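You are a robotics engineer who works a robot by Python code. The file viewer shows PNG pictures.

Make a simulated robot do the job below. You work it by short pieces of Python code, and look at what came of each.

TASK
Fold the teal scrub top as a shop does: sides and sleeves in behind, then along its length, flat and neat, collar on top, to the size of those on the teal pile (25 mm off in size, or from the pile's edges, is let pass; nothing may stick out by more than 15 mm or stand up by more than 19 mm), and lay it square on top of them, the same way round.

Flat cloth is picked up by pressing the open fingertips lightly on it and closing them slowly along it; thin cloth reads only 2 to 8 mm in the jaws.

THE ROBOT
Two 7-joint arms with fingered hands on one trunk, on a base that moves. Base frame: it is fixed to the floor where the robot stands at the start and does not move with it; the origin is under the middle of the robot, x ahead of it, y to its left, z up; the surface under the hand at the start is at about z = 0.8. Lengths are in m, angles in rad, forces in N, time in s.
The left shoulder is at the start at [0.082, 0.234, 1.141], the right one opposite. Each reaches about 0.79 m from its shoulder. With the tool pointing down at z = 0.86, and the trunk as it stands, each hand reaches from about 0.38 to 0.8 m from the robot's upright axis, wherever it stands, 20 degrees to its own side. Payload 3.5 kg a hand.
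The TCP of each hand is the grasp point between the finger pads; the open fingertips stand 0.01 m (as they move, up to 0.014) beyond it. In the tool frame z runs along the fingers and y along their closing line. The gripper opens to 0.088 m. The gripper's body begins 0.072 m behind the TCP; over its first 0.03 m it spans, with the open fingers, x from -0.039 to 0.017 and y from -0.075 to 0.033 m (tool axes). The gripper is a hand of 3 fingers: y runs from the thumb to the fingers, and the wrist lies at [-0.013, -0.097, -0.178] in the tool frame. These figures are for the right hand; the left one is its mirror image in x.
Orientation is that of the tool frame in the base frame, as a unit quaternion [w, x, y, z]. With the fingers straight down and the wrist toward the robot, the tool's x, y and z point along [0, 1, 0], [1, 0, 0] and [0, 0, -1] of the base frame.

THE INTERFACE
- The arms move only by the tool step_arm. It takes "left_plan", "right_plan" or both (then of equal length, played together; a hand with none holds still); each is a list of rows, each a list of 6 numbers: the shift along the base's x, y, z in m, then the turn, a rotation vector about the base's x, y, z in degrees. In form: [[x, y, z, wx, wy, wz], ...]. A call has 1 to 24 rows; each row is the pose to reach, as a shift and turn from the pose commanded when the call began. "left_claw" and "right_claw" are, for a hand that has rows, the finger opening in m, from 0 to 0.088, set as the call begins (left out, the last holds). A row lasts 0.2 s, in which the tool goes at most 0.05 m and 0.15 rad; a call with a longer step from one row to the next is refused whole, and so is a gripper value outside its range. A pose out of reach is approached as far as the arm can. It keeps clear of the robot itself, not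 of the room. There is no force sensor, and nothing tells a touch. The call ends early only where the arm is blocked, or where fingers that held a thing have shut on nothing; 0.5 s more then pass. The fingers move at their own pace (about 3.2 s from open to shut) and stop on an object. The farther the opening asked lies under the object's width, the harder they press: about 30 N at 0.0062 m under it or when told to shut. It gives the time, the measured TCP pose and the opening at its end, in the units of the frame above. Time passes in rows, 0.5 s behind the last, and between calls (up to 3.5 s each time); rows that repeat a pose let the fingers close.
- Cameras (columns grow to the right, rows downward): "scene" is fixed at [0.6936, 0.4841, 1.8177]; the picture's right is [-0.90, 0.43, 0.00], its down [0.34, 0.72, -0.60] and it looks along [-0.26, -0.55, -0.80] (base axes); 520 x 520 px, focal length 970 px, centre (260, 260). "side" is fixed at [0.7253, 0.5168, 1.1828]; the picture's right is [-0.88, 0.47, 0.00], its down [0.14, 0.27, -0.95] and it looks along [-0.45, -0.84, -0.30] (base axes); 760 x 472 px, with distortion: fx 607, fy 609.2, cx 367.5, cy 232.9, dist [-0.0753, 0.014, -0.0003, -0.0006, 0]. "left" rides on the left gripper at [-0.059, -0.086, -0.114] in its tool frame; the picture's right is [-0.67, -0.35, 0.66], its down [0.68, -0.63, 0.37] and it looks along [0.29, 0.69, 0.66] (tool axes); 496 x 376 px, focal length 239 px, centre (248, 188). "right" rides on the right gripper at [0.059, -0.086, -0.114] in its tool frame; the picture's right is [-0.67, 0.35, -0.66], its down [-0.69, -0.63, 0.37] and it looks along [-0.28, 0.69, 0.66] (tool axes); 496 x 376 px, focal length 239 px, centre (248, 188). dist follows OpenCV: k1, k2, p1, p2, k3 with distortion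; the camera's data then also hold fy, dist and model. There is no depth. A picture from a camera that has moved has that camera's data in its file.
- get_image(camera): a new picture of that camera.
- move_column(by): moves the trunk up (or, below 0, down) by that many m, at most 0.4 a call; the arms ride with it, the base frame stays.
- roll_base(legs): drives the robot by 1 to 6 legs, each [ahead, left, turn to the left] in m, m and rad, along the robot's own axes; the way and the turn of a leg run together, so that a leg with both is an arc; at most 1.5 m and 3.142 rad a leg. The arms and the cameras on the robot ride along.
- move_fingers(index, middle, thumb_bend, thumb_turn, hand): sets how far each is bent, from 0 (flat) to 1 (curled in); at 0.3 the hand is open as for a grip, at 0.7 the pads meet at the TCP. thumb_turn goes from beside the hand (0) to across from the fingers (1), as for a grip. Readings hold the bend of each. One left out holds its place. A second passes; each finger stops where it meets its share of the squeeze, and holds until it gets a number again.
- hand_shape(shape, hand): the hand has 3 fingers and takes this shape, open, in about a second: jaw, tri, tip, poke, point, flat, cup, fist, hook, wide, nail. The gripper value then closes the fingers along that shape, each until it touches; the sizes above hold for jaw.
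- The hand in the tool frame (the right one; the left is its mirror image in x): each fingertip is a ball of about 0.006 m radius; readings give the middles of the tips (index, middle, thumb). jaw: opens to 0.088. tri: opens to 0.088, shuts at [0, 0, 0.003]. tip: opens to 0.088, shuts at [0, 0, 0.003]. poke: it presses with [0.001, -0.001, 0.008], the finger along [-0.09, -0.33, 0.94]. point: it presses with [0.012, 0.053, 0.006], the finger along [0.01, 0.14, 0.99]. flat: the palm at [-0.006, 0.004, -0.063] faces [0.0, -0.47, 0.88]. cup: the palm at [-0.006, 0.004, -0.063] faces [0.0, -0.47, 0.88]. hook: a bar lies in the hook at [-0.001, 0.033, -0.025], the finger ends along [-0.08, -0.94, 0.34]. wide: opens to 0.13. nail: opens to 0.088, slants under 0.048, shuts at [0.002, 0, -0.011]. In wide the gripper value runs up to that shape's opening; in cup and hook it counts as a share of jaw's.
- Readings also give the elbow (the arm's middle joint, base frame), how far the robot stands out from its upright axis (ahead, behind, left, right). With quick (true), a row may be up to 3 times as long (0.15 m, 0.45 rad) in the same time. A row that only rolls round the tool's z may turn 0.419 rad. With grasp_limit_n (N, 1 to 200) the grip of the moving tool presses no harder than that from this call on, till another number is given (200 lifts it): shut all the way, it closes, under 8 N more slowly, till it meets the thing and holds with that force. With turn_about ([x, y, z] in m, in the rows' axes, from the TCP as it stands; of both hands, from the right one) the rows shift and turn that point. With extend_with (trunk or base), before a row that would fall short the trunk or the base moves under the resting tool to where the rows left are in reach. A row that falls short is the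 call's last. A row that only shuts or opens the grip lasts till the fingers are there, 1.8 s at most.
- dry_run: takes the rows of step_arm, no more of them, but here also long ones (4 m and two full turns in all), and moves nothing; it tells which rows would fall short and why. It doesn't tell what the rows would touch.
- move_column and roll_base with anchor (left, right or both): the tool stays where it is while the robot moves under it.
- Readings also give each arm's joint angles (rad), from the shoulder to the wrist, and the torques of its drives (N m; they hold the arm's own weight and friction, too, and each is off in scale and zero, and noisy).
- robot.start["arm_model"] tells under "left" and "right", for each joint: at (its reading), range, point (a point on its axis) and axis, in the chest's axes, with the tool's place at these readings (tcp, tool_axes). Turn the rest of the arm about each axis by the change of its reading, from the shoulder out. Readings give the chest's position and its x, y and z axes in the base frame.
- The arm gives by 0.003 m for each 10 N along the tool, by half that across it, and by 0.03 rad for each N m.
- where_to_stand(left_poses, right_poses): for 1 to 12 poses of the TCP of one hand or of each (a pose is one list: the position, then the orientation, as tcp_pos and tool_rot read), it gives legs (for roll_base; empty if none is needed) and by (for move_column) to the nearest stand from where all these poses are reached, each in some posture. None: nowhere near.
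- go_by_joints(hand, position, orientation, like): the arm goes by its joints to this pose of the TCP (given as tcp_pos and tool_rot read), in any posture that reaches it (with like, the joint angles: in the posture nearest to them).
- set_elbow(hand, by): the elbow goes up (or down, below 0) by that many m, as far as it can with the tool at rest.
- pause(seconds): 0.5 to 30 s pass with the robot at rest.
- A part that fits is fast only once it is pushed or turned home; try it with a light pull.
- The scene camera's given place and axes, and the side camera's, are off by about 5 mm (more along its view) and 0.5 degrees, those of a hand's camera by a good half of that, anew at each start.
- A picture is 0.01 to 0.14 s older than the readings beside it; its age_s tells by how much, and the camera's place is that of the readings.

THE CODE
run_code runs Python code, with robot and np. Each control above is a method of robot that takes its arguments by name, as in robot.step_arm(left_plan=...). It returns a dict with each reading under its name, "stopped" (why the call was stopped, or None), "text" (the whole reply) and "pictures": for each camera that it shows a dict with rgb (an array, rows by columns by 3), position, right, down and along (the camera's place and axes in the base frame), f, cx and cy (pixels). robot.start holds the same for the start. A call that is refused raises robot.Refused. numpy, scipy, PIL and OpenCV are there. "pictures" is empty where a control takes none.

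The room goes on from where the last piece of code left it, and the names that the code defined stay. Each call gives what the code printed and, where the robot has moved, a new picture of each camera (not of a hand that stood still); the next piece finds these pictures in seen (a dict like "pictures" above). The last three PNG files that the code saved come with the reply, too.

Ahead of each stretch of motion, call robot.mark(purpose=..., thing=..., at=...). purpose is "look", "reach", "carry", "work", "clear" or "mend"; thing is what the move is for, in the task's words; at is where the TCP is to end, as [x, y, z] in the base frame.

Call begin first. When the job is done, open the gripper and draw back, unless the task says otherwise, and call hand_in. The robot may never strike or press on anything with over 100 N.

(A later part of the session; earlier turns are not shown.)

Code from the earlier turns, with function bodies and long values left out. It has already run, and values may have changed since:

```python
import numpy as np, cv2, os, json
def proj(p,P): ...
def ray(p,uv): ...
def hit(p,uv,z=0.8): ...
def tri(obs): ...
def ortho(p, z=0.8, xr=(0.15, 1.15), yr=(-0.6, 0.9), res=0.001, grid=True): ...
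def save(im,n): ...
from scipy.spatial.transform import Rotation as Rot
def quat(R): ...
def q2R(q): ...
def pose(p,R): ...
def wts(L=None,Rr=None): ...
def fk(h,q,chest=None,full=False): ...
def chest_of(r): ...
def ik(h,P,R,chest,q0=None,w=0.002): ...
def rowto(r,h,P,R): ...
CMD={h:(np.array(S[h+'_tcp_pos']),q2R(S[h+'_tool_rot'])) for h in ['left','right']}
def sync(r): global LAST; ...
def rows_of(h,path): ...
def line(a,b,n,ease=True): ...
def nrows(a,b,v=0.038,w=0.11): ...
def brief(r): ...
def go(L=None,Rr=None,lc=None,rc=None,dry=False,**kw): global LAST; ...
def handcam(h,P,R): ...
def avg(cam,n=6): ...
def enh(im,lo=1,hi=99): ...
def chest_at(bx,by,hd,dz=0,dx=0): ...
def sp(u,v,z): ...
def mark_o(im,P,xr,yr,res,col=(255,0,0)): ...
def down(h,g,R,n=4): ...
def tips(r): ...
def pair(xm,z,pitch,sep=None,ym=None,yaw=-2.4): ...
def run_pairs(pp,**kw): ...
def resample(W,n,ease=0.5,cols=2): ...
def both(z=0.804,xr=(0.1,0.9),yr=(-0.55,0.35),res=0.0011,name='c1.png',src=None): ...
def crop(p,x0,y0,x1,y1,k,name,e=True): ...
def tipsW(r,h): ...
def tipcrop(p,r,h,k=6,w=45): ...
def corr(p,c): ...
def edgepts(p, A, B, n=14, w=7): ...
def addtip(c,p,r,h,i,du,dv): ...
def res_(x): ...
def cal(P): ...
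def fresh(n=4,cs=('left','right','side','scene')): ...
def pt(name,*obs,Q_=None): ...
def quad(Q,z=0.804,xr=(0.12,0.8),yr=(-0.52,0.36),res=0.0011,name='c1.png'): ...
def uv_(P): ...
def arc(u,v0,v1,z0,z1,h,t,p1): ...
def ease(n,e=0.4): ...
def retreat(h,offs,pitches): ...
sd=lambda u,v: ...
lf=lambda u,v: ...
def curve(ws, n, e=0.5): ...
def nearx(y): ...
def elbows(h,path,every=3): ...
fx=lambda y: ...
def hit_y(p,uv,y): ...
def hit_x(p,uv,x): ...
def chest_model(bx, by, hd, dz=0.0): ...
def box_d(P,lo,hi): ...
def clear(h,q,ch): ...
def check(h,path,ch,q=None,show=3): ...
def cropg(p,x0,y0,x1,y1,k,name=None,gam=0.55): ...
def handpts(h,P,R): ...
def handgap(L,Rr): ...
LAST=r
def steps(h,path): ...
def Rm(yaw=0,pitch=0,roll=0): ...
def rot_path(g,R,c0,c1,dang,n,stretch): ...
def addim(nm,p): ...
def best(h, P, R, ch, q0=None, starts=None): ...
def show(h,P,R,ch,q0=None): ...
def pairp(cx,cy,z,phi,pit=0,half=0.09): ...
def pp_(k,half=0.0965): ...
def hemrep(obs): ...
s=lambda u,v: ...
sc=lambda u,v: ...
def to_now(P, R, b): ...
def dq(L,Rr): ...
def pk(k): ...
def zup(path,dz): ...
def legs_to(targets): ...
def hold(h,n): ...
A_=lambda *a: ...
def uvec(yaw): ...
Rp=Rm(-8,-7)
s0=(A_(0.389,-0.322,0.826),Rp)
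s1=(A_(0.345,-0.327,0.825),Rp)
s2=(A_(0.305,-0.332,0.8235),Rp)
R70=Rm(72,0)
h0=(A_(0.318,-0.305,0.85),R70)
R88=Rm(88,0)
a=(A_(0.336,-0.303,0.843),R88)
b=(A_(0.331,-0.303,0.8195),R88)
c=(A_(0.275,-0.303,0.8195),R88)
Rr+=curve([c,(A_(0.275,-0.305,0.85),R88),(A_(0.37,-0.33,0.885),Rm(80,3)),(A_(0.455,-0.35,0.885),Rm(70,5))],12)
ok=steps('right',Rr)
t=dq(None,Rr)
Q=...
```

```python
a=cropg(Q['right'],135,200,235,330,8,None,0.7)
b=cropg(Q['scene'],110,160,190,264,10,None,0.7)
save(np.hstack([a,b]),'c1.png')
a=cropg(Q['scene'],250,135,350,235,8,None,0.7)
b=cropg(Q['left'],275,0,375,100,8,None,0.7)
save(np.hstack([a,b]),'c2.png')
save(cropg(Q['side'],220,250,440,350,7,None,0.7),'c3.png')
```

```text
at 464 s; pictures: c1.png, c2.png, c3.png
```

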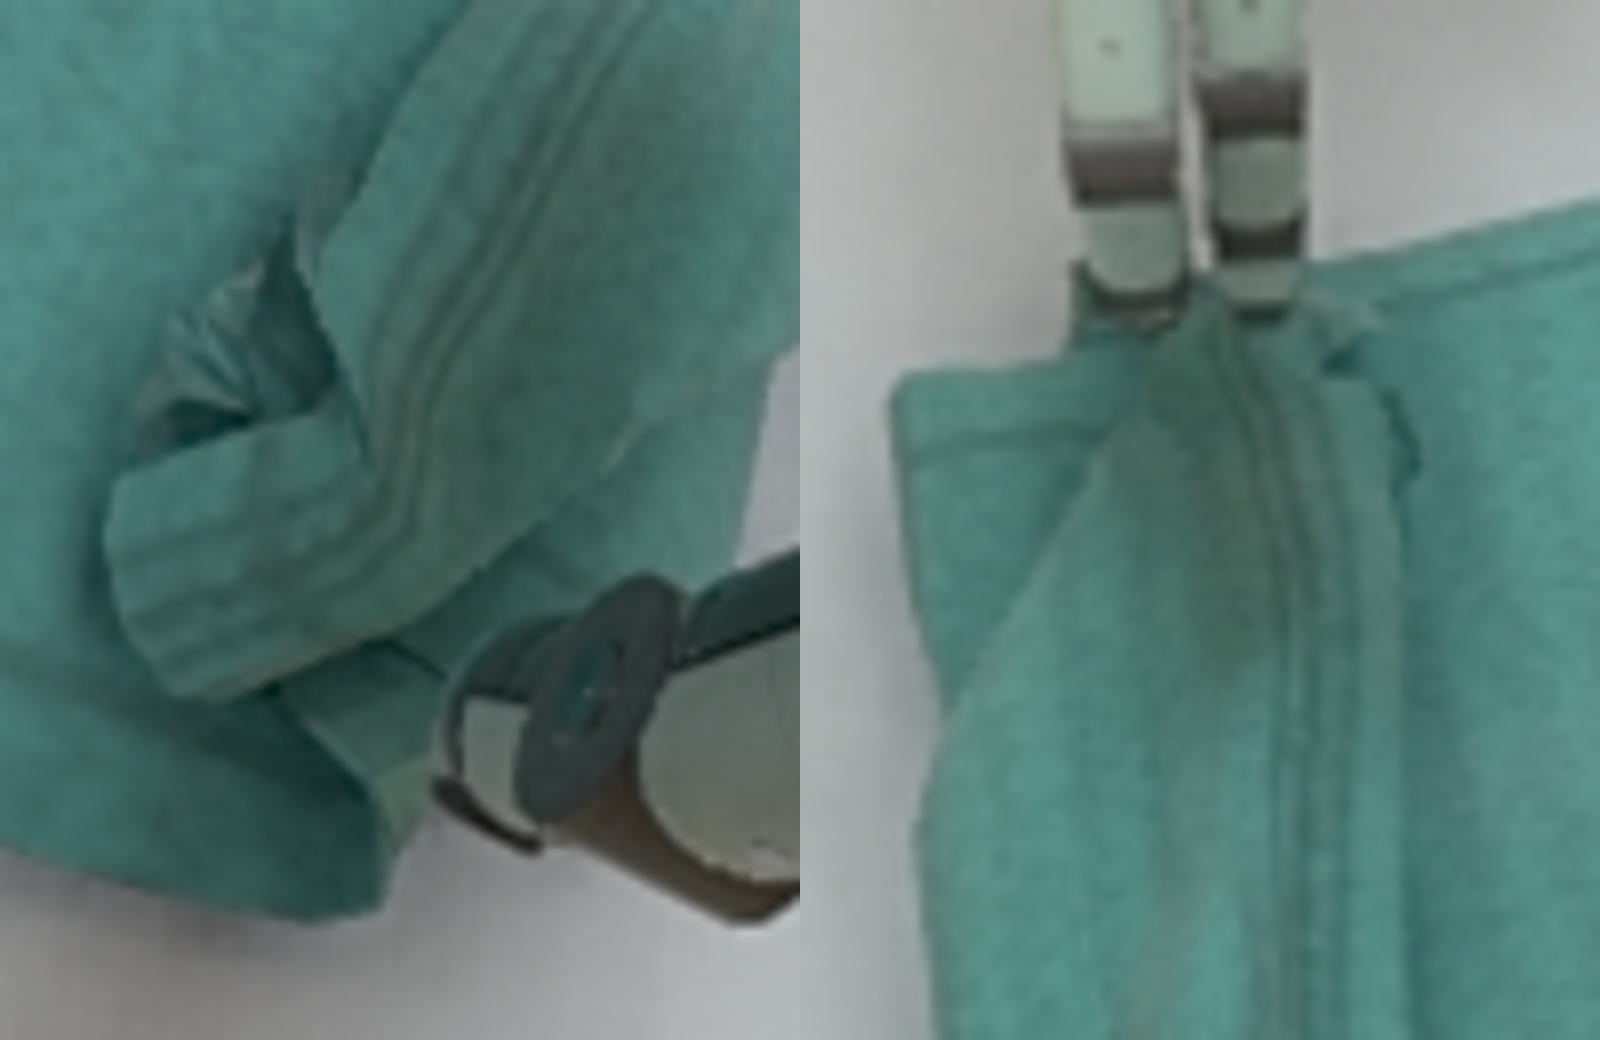

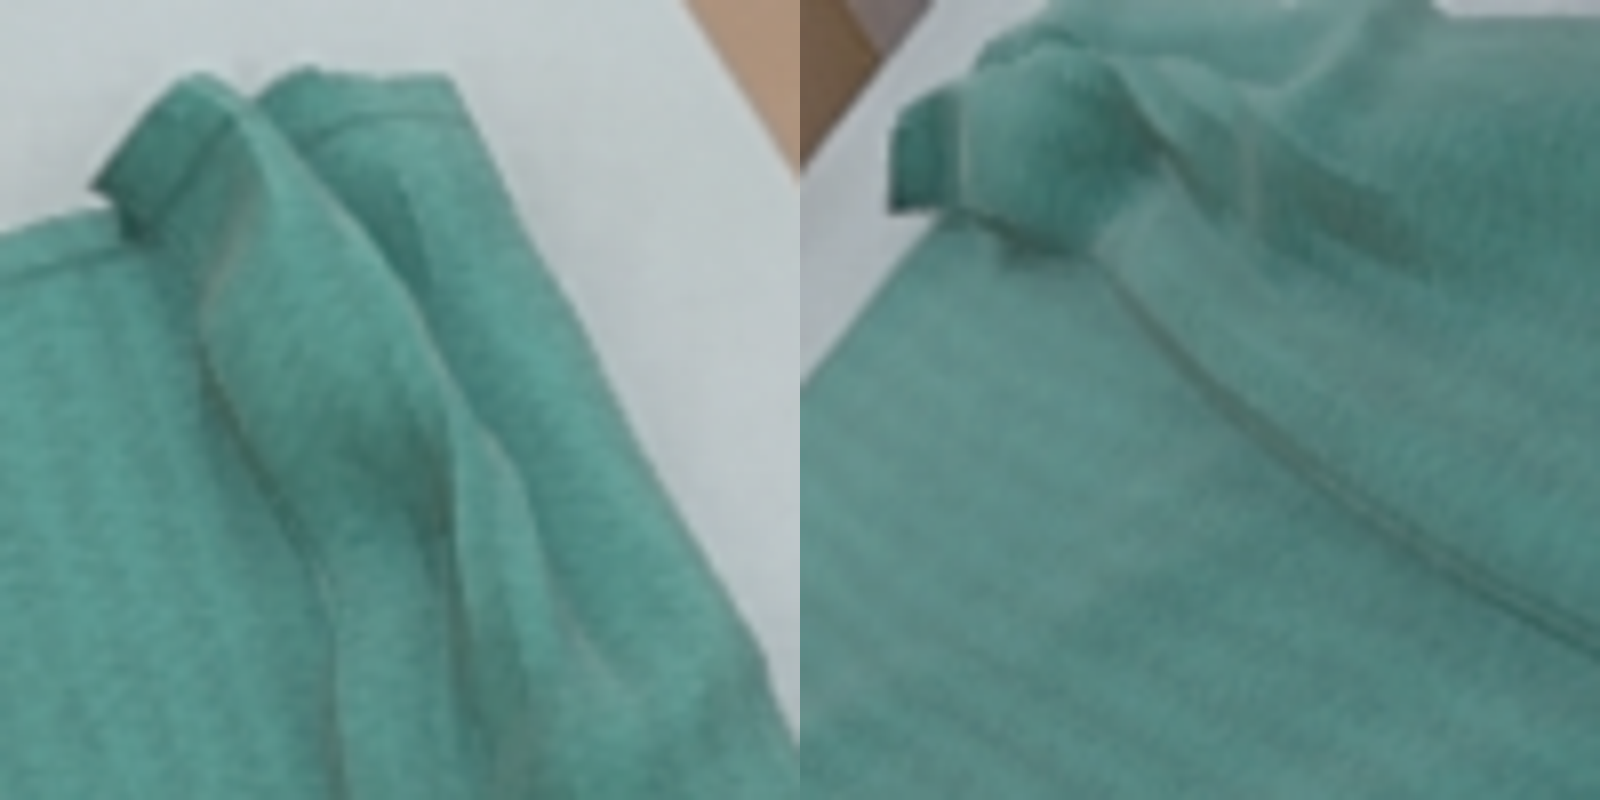

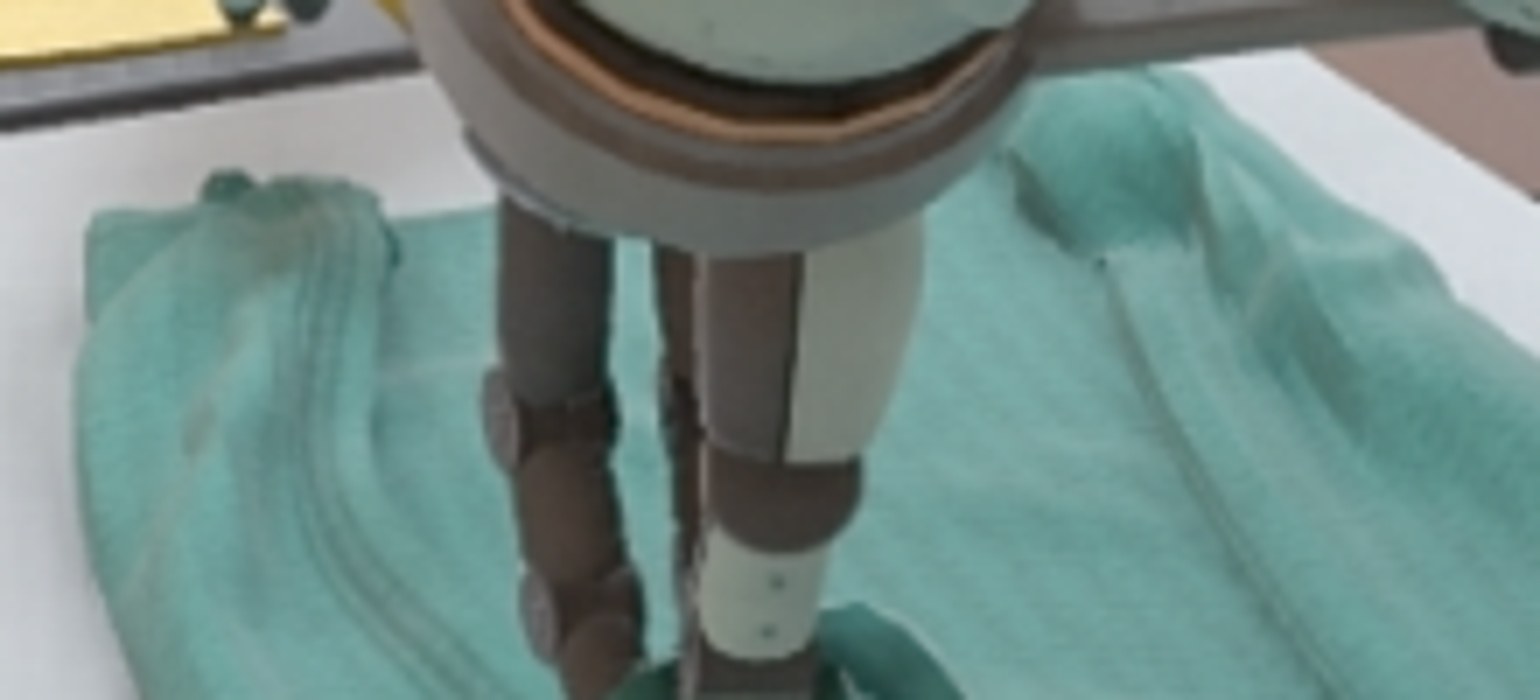

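```python
h=-0.5
pt('far seam bend',('right',(135+400/8+h,200+510/8+h)),('scene',(110+435/10+h,160+340/10+h)),('side',(220+315/7+h,250+192/7+h)))
pt('far inner tip',('right',(135+110/8+h,200+490/8+h)),('scene',(110+580/10+h,160+325/10+h)))
pt('far notch',('right',(135+335/8+h,200+370/8+h)),('scene',(110+565/10+h,160+380/10+h)))
pt('far hem pleat',('right',(135+378/8+h,200+905/8+h)),('scene',(110+278/10+h,160+265/10+h)),('side',(220+225/7+h,250+175/7+h)))
pt('far crease corner',('scene',(110+95/10+h,160+380/10+h)),('side',(220+92/7+h,250+215/7+h)))
pt('near corner',('scene',(250+90/8+h,135+187/8+h)),('left',(275+90/8+h,212/8+h)))
pt('near arch top',('scene',(250+200/8+h,135+75/8+h)),('left',(275+160/8+h,85/8+h)))
pt('near arch mid',('scene',(250+390/8+h,135+290/8+h)),('left',(275+300/8+h,60/8+h)))
print(np.round(hit(Q['right'],(135+190/8,200+698/8),0.818),3),np.round(hit(Q['right'],(135+140/8,200+400/8),0.81),3))
```

```text
far seam bend [ 0.453  -0.3538  0.8256] [0.0033 0.0006 0.0033]
far inner tip [ 0.4322 -0.3568  0.8164] [0.0006 0.0006]
far notch [ 0.4429 -0.3424  0.8264] [0.0039 0.0039]
far hem pleat [ 0.4641 -0.3843  0.8185] [0.0022 0.002  0.0024]
far crease corner [ 0.4959 -0.3721  0.8201] [0.0008 0.0008]
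near corner [ 0.2918 -0.3631  0.813 ] [0.0025 0.0025]
near arch top [ 0.258  -0.3782  0.8127] [0.0021 0.0021]
near arch mid [ 0.2517 -0.3192  0.8121] [0.0007 0.0007]
[ 0.445 -0.373  0.818] [ 0.436 -0.346  0.81 ]
at 464 s; pictures: none, as the robot has not moved
```

```python
robot.mark(purpose='reach',thing='far hem corner of the teal scrub top',at=[0.446,-0.359,0.82])
gR=(A_(0.446,-0.359,0.820),Rm(10,12))
Rr=curve([CMD['right'],(A_(0.446,-0.359,0.852),Rm(13,12)),gR],12)
ok=steps('right',Rr); t=dq(None,Rr); print(ok,t)
if ok and 'every row' in t:
    r=go(None,Rr,rc=0.036)
    e=(gR[0]+0.002*uvec(10)+A_(0,0,-0.002),gR[1])
    r=go(None,line(gR,e,7,False)+[e],rc=0.0); tips(r)
    Q=fresh(3)
    cropg(Q['right'],60,100,360,376,4,'c1.png',0.7); cropg(Q['scene'],80,140,240,300,6,'c2.png',0.7)
```

```text
right 12 max step 0.021 0.115
True every row is in reach
stopped: None t 466.4
  left [0.5444 0.0838 0.9337] w 0.0 q [ 1.31  0.68 -0.55  0.99  2.32 -1.94 -0.54] elb [0.298, 0.279, 1.045] tq [15.05, 4.66, 4.17, 2.9, 0.51, 0.14, 0.03]
  right [ 0.4463 -0.358   0.8198] w 0.0367 q [ 1.2   1.46 -1.46  2.04  0.55 -0.7   1.6 ] elb [0.132, -0.564, 1.117] tq [8.07, 7.38, 6.41, 0.66, -0.19, -0.11, -0.03]
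  base [-0.0764, -0.0498, -0.04] chest [-0.0447, -0.0533, 1.1096] [0.9811, -0.0369, -0.19] [-0.189, 0.266] [0.69, 0.24, 0.42, 0.58]
stopped: None t 470.6
  left [0.5443 0.0838 0.934 ] w 0.0 q [ 1.32  0.68 -0.55  0.99  2.32 -1.94 -0.54] elb [0.298, 0.279, 1.045] tq [14.45, 4.28, 4.1, 2.58, 0.46, 0.17, 0.01]
  right [ 0.448  -0.3577  0.8184] w 0.0 q [ 1.2   1.46 -1.46  2.03  0.54 -0.7   1.6 ] elb [0.133, -0.564, 1.115] tq [8.2, 7.0, 6.08, 0.44, -0.2, -0.06, -0.04]
  base [-0.0764, -0.0498, -0.04] chest [-0.0449, -0.0532, 1.1096] [0.9811, -0.0369, -0.1897] [-0.189, 0.266] [0.69, 0.24, 0.42, 0.58]
left [[-0.0048, 0.0023, 0.0031], [0.0091, 0.0009, 0.0034], [0.0006, -0.0112, 0.0037]] [0.7, 0.71, 0.69, 1.0] [-0.12  0.26  0.03] [-0.0007  0.0008 -0.001 ]
right [[0.0054, 0.0035, 0.0036], [-0.0092, -0.0044, 0.0012], [-0.0016, -0.0039, 0.0031]] [0.68, 0.74, 0.7, 1.0] [0.15 0.03 0.21] [0.     0.001  0.0004]
at 471 s; pictures: scene, right, side, c1.png, c2.png
```

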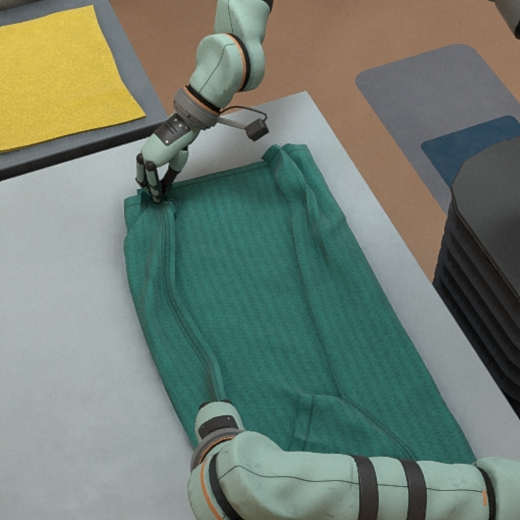

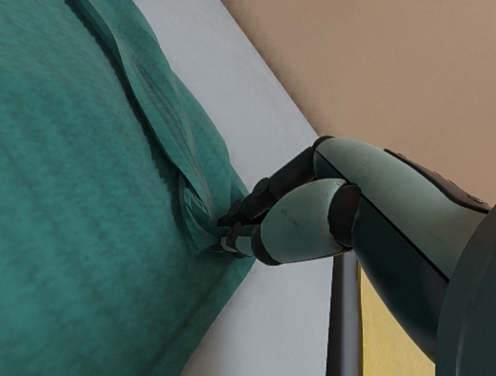

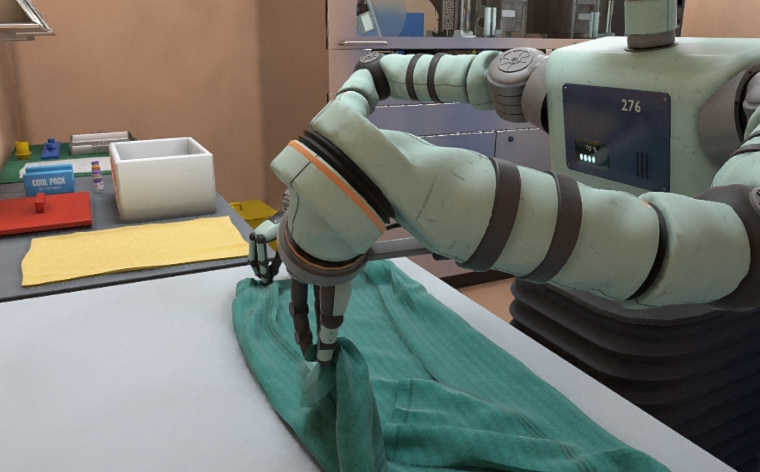

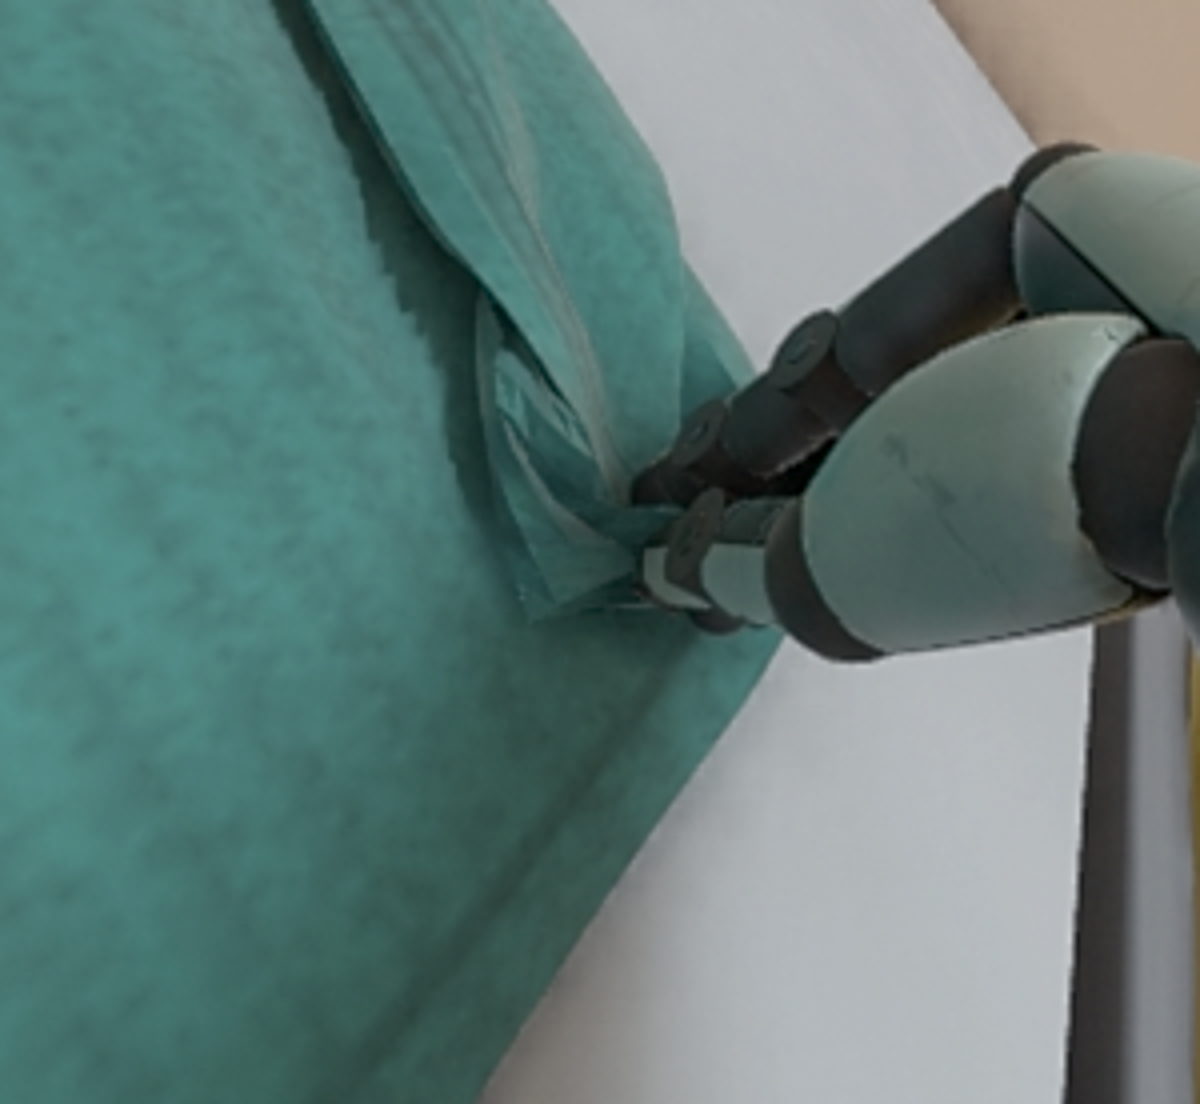

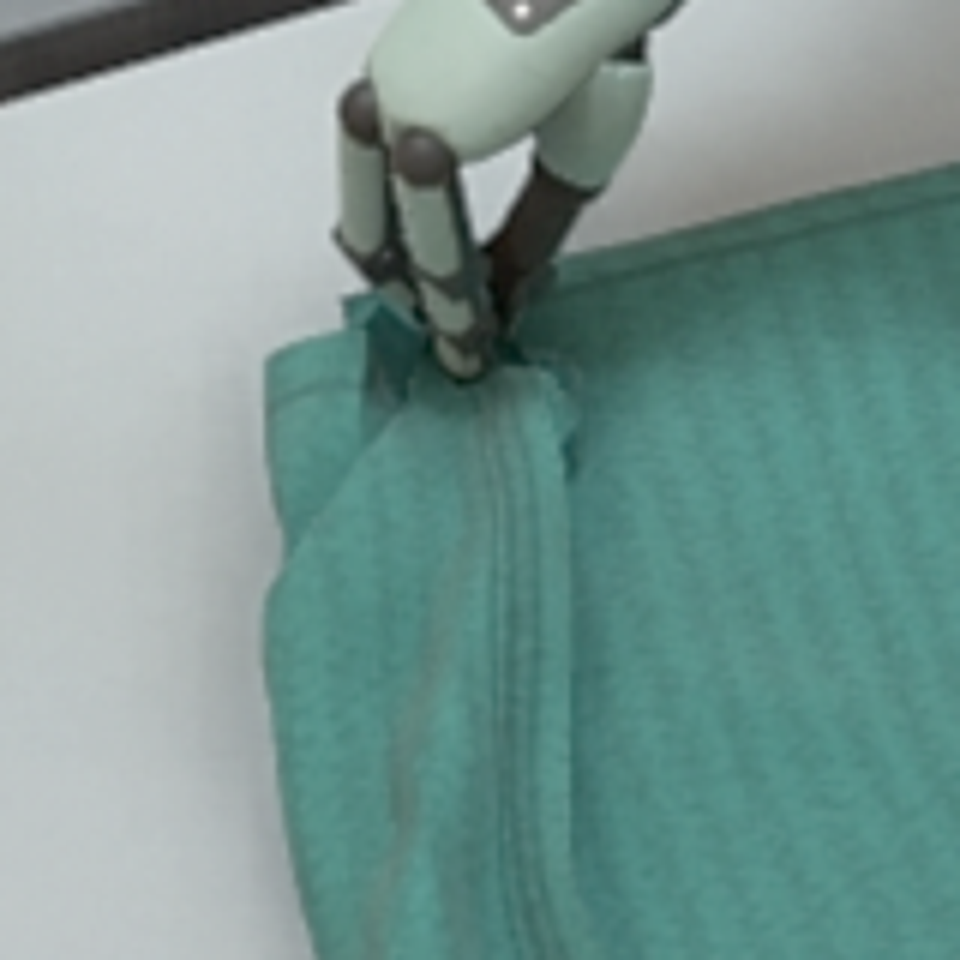

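```python
robot.mark(purpose='work',thing='fold the far side and sleeve of the teal scrub top in',at=[0.345,0.105,0.865])
L=curve([CMD['left'],(A_(0.47,0.09,0.938),Rm(-104,3)),(A_(0.40,0.10,0.912),Rm(-113,0)),(A_(0.345,0.108,0.868),Rm(-122,0))],16)
Rr=curve([CMD['right'],(A_(0.443,-0.368,0.842),Rm(12,14)),(A_(0.422,-0.376,0.846),Rm(16,16)),(A_(0.402,-0.378,0.835),Rm(20,18))],16)
ok=steps('left',L) and steps('right',Rr); t=dq(L,Rr); print(ok,t)
check('left',L,chest_of(LAST),show=5)
if ok and 'every row' in t:
    r=go(L,Rr); tips(r)
    Q=fresh(4)
    quad(Q,0.81,(0.15,0.66),(-0.44,0.36),0.001,'c1.png')
    cropg(Q['left'],0,0,496,376,3,'c2.png',0.7); crop(Q['scene'],60,100,520,520,3,'c3.png')
```

```text
left 16 max step 0.018 0.038
right 16 max step 0.006 0.019
True every row is in reach
   left [0.54 0.08 0.94] err 0.0 0.0 elb [0.3  0.28 1.04] clr [0.13 0.16 0.44 0.11] q [ 1.3  0.7 -0.6  1.   2.3 -1.9 -0.5]
   left [0.47 0.09 0.94] err 0.0 0.0 elb [0.27 0.33 1.03] clr [0.11 0.14 0.39 0.12] q [ 1.2  0.8 -0.6  1.4  2.4 -2.  -0.4]
   left [0.39 0.1  0.91] err 0.0 0.0 elb [0.24 0.37 1.  ] clr [0.09 0.12 0.35 0.13] q [ 1.   0.9 -0.5  1.7  2.4 -2.  -0.4]
   left [0.34 0.11 0.87] err 0.0 0.0 elb [0.21 0.38 0.98] clr [0.07 0.09 0.34 0.14] q [ 0.9  0.9 -0.5  1.9  2.4 -2.  -0.5]
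left worst clear (cab,tab,wall,body) [0.07 0.09 0.34 0.11] maxerr 0.0
stopped: None t 475.0
  left [0.3452 0.1092 0.867 ] w 0.0 q [ 0.85  0.95 -0.54  1.87  2.43 -1.96 -0.52] elb [0.206, 0.381, 0.981] tq [9.51, 4.54, 5.35, 2.08, 0.47, 0.12, 0.01]
  right [ 0.4023 -0.3769  0.8355] w 0.0 q [ 0.97  1.66 -1.32  2.15  0.15 -0.42  1.65] elb [0.074, -0.584, 1.134] tq [6.63, 9.0, 5.64, 0.76, -0.06, -0.09, -0.04]
  base [-0.0764, -0.0498, -0.04] chest [-0.0457, -0.0531, 1.1095] [0.9813, -0.0369, -0.1892] [-0.189, 0.266] [0.53, 0.24, 0.52, 0.6]
left [[-0.0048, 0.0023, 0.0031], [0.0091, 0.0009, 0.0034], [-0.0015, -0.0116, 0.004]] [0.7, 0.71, 0.69, 1.0] [ 0.13  0.44 -0.16] [ 0.0002  0.0012 -0.001 ]
right [[0.0061, 0.0032, 0.0044], [-0.0092, -0.0044, 0.0012], [-0.0016, -0.0039, 0.0031]] [0.68, 0.74, 0.7, 1.0] [-0.09  0.06 -0.22] [0.0003 0.0011 0.0005]
at 475 s; pictures: scene, right, left, side, c1.png, c2.png, c3.png
```

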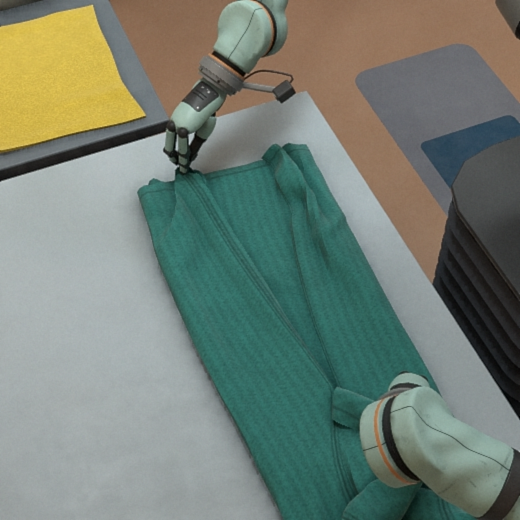

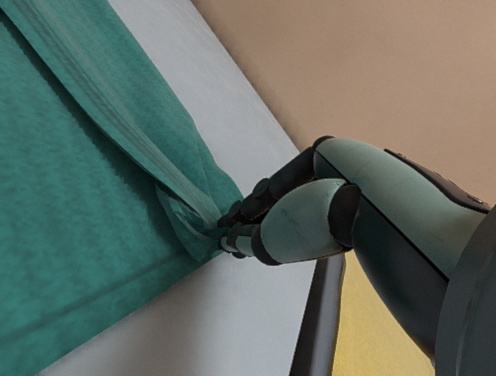

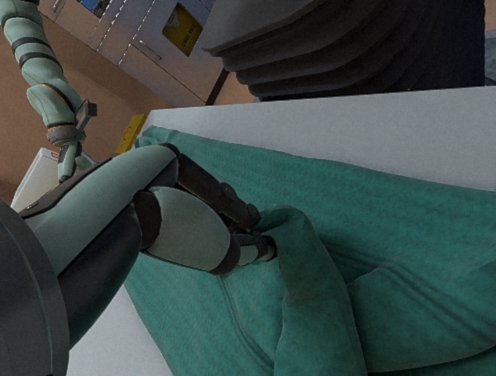

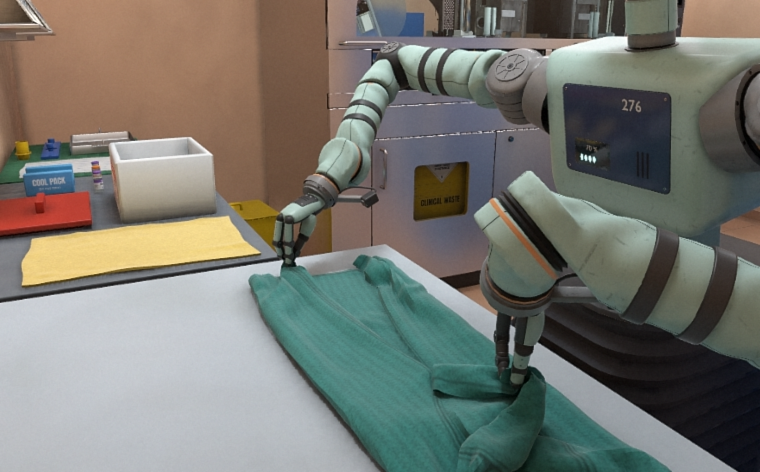

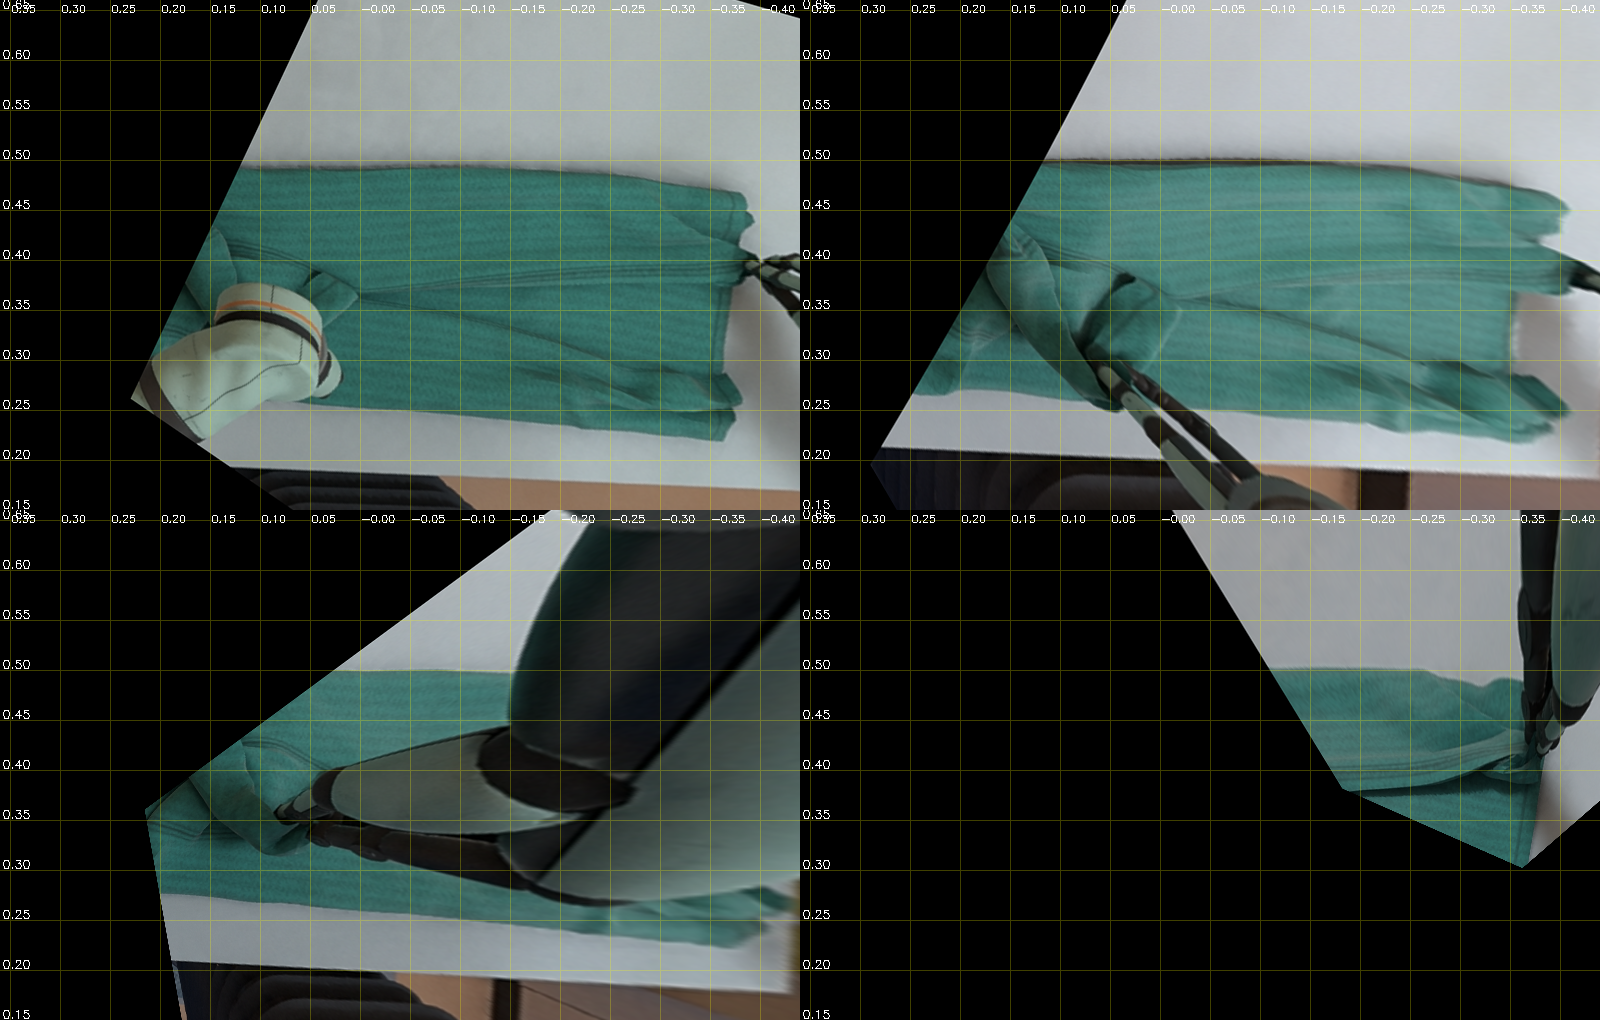

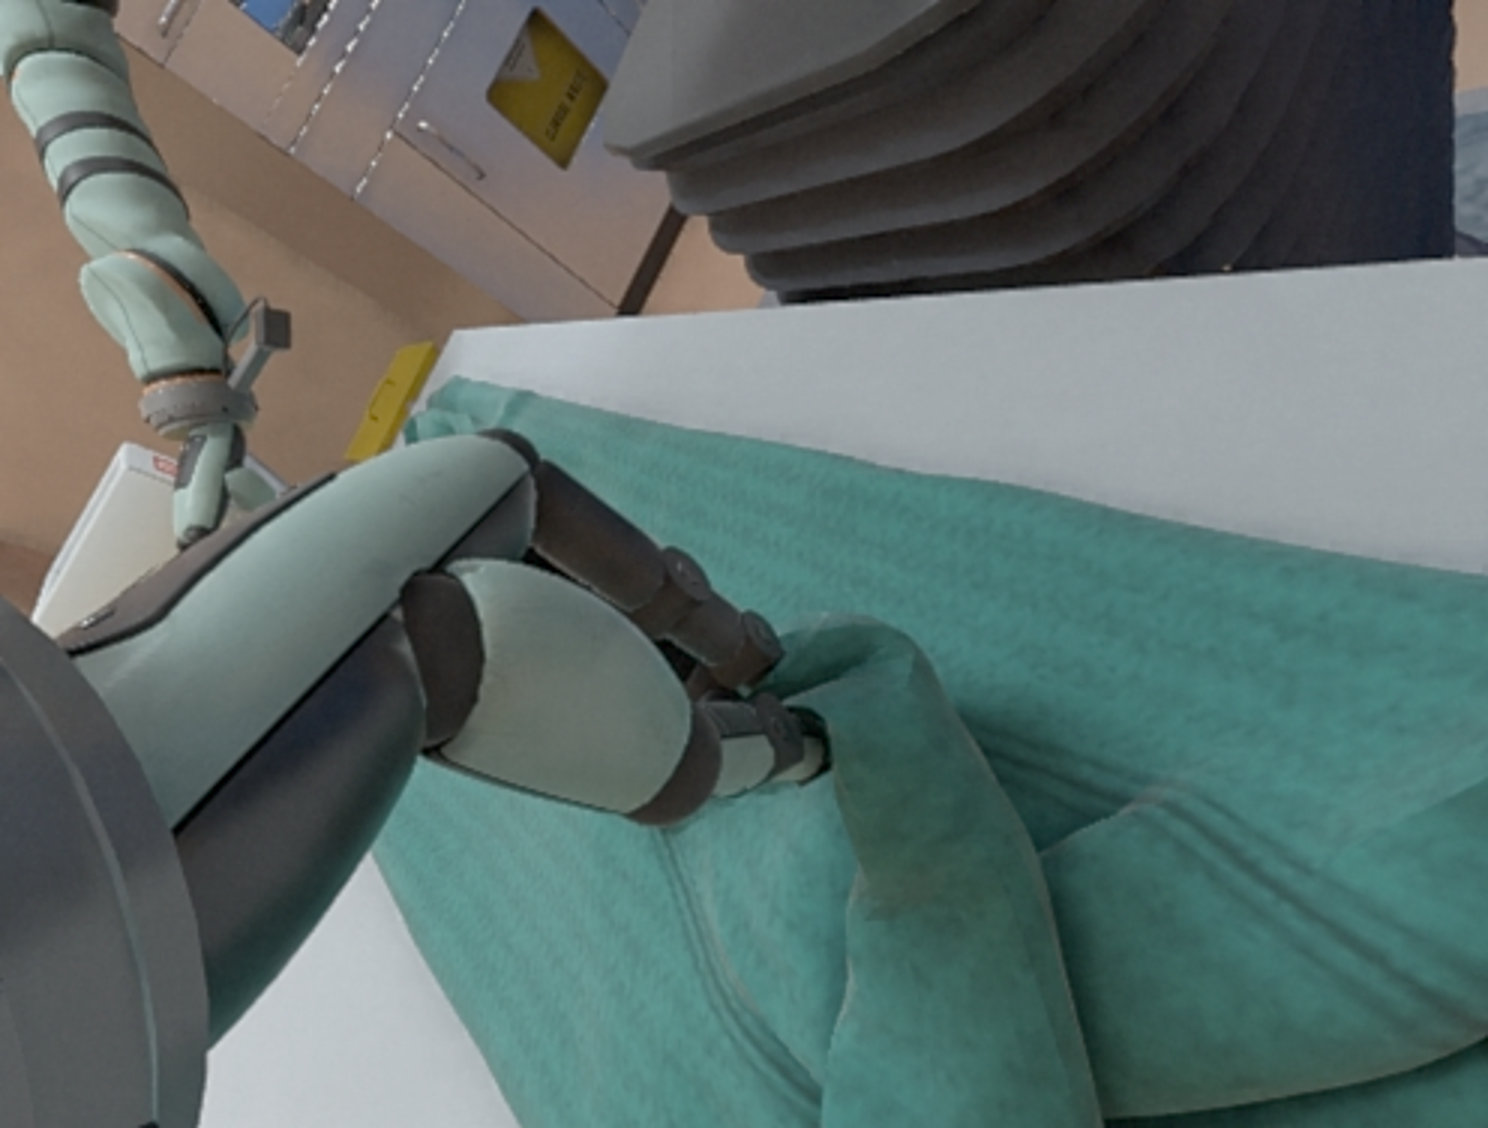

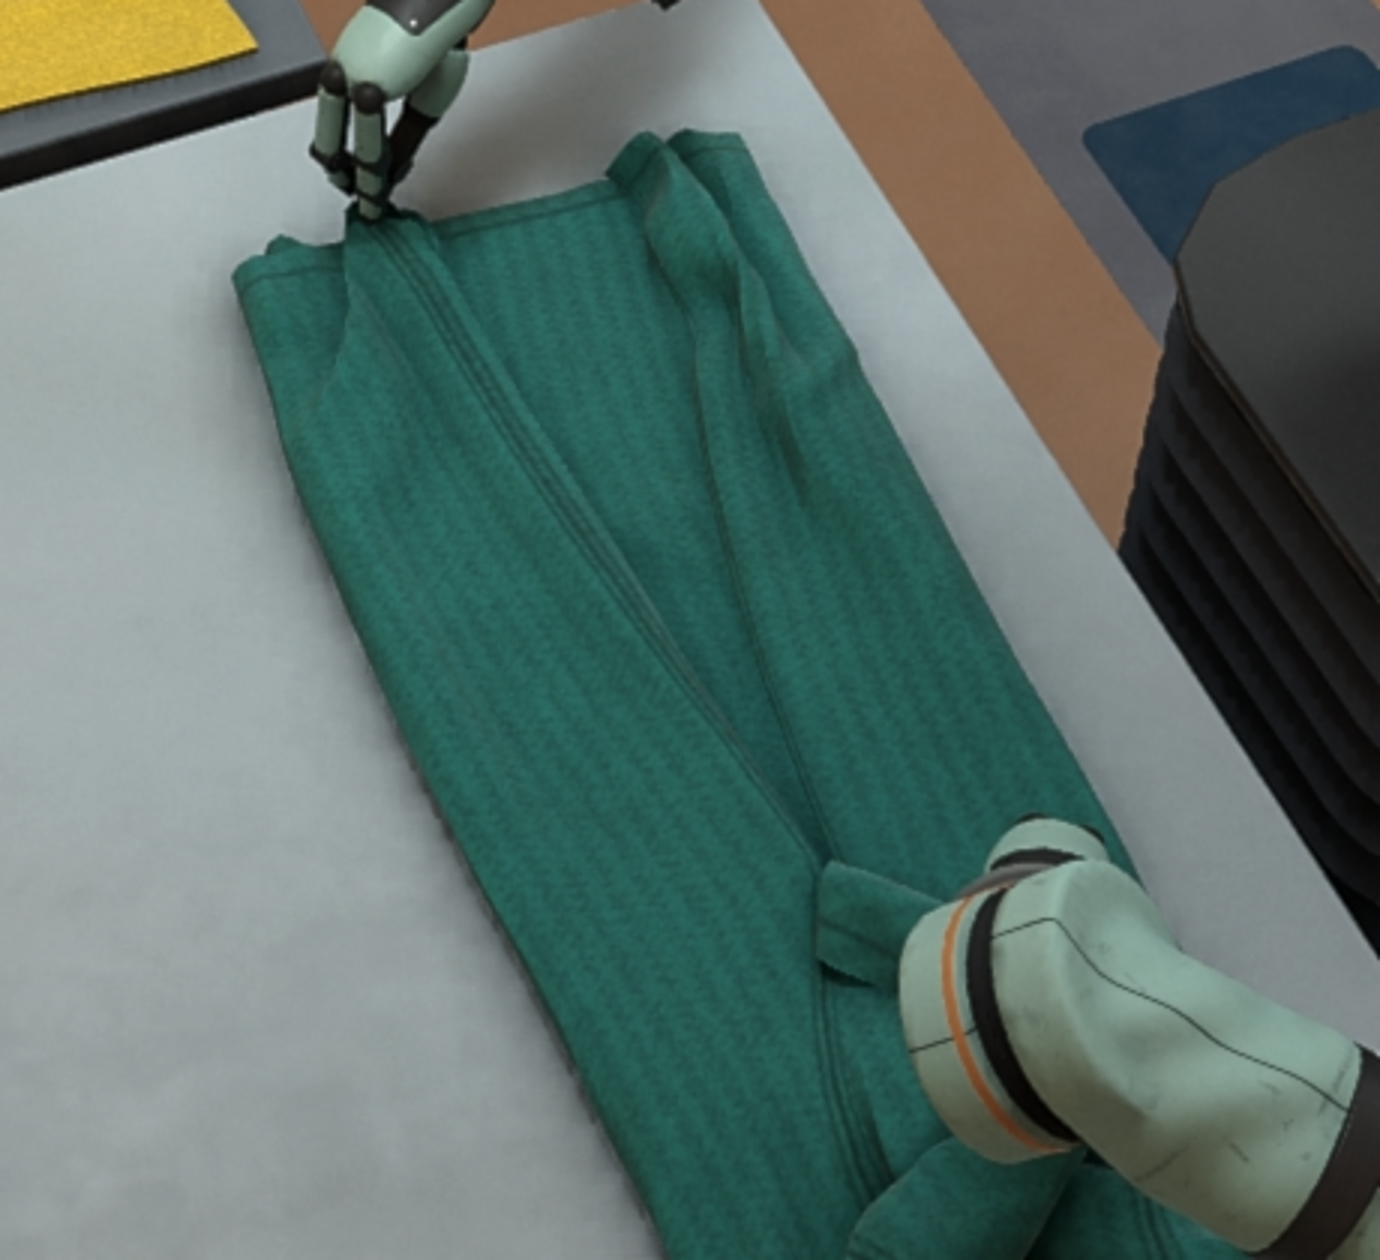

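```python
def Ry(d): return Rot.from_euler('y',d,degrees=True).as_matrix()
cropg(Q['side'],410,340,590,472,7,'c1.png',0.7)
ch=chest_of(LAST); q0=np.array(LAST['left_joint angles'])
for b,dz in [((-0.0764,-0.05),-0.02),((-0.0764,-0.05),0.03),((-0.11,-0.05),0.0),((-0.11,-0.10),0.02)]:
    chh=chest_model(b[0],b[1],-0.04,dz); print('==',b,dz)
    for yaw,roll,P in [(-90,40,(0.36,0.10,0.885)),(-90,55,(0.36,0.10,0.885)),(-80,55,(0.37,0.10,0.90)),(-100,55,(0.36,0.10,0.885))]:
        path=curve([CMD['left'],(A_(0.50,0.10,0.98),Ry(-roll*0.6)@Rm(-92,0)),(A_(*P),Ry(-roll)@Rm(yaw,0))],14)
        q=q0
        for Pp,Rp in path: q,e,ea=ik('left',Pp,Rp,chh,q)
        print(yaw,roll,P,'err',round(e,3),round(ea,1),clear('left',q,chh),np.round(q,1))
```

```text
== (-0.0764, -0.05) -0.02
-90 40 (0.36, 0.1, 0.885) err 0.0 0.0 (array([0.  , 0.04, 0.33, 0.14]), array([0.09, 0.39, 0.89])) [ 0.3  0.8 -0.2  2.4  1.3 -1.4 -0.4]
-90 55 (0.36, 0.1, 0.885) err 0.0 0.0 (array([-0.03,  0.05,  0.36,  0.13]), array([0.03, 0.36, 0.86])) [ 0.1  0.6 -0.2  2.5  1.1 -1.3 -0.8]
-80 55 (0.37, 0.1, 0.9) err 0.0 0.0 (array([-0.04,  0.04,  0.37,  0.12]), array([0.03, 0.35, 0.84])) [ 0.1  0.6 -0.1  2.5  1.  -1.2 -0.7]
-100 55 (0.36, 0.1, 0.885) err 0.0 0.0 (array([-0.02,  0.05,  0.34,  0.13]), array([0.06, 0.38, 0.87])) [ 0.2  0.7 -0.2  2.5  1.2 -1.4 -0.8]
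== (-0.0764, -0.05) 0.03
-90 40 (0.36, 0.1, 0.885) err 0.0 0.0 (array([-0.02,  0.08,  0.35,  0.13]), array([0.05, 0.37, 0.92])) [ 0.2  0.7 -0.2  2.3  1.2 -1.3 -0.7]
-90 55 (0.36, 0.1, 0.885) err 0.0 0.0 (array([-0.06,  0.08,  0.37,  0.12]), array([-0.  ,  0.35,  0.89])) [ 0.   0.6 -0.2  2.3  1.  -1.1 -1. ]
-80 55 (0.37, 0.1, 0.9) err 0.0 0.0 (array([-0.04,  0.07,  0.39,  0.11]), array([-0.01,  0.33,  0.89])) [ 0.   0.5 -0.2  2.3  1.  -1.  -0.9]
-100 55 (0.36, 0.1, 0.885) err 0.0 0.0 (array([-0.04,  0.08,  0.36,  0.12]), array([0.02, 0.36, 0.91])) [ 0.1  0.6 -0.2  2.3  1.1 -1.2 -1. ]
== (-0.11, -0.05) 0.0
-90 40 (0.36, 0.1, 0.885) err 0.0 0.0 (array([-0.02,  0.07,  0.34,  0.13]), array([0.07, 0.38, 0.91])) [ 0.4  0.8 -0.2  2.3  1.3 -1.4 -0.6]
-90 55 (0.36, 0.1, 0.885) err 0.0 0.0 (array([-0.05,  0.06,  0.37,  0.12]), array([0.01, 0.35, 0.87])) [ 0.2  0.6 -0.2  2.3  1.1 -1.2 -0.9]
-80 55 (0.37, 0.1, 0.9) err 0.0 0.0 (array([-0.05,  0.06,  0.38,  0.12]), array([0.01, 0.34, 0.86])) [ 0.2  0.6 -0.1  2.3  1.  -1.1 -0.8]
-100 55 (0.36, 0.1, 0.885) err 0.0 0.0 (array([-0.04,  0.07,  0.35,  0.13]), array([0.04, 0.37, 0.89])) [ 0.3  0.7 -0.2  2.3  1.1 -1.3 -0.9]
== (-0.11, -0.1) 0.02
-90 40 (0.36, 0.1, 0.885) err 0.0 0.0 (array([-0.04,  0.09,  0.38,  0.14]), array([0.03, 0.34, 0.93])) [ 0.2  0.8 -0.1  2.2  1.4 -1.3 -0.8]
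-90 55 (0.36, 0.1, 0.885) err 0.0 0.0 (array([-0.02,  0.08,  0.41,  0.12]), array([-0.02,  0.31,  0.89])) [ 0.1  0.6 -0.   2.2  1.3 -1.1 -1.1]
-80 55 (0.37, 0.1, 0.9) err 0.0 0.0 (array([-0.01,  0.08,  0.43,  0.12]), array([-0.02,  0.29,  0.88])) [ 0.1  0.5  0.   2.2  1.2 -1.1 -1.1]
-100 55 (0.36, 0.1, 0.885) err 0.0 0.0 (array([-0.04,  0.09,  0.4 ,  0.13]), array([-0.  ,  0.32,  0.9 ])) [ 0.1  0.7 -0.1  2.2  1.3 -1.2 -1.2]
at 475 s; pictures: c1.png
```

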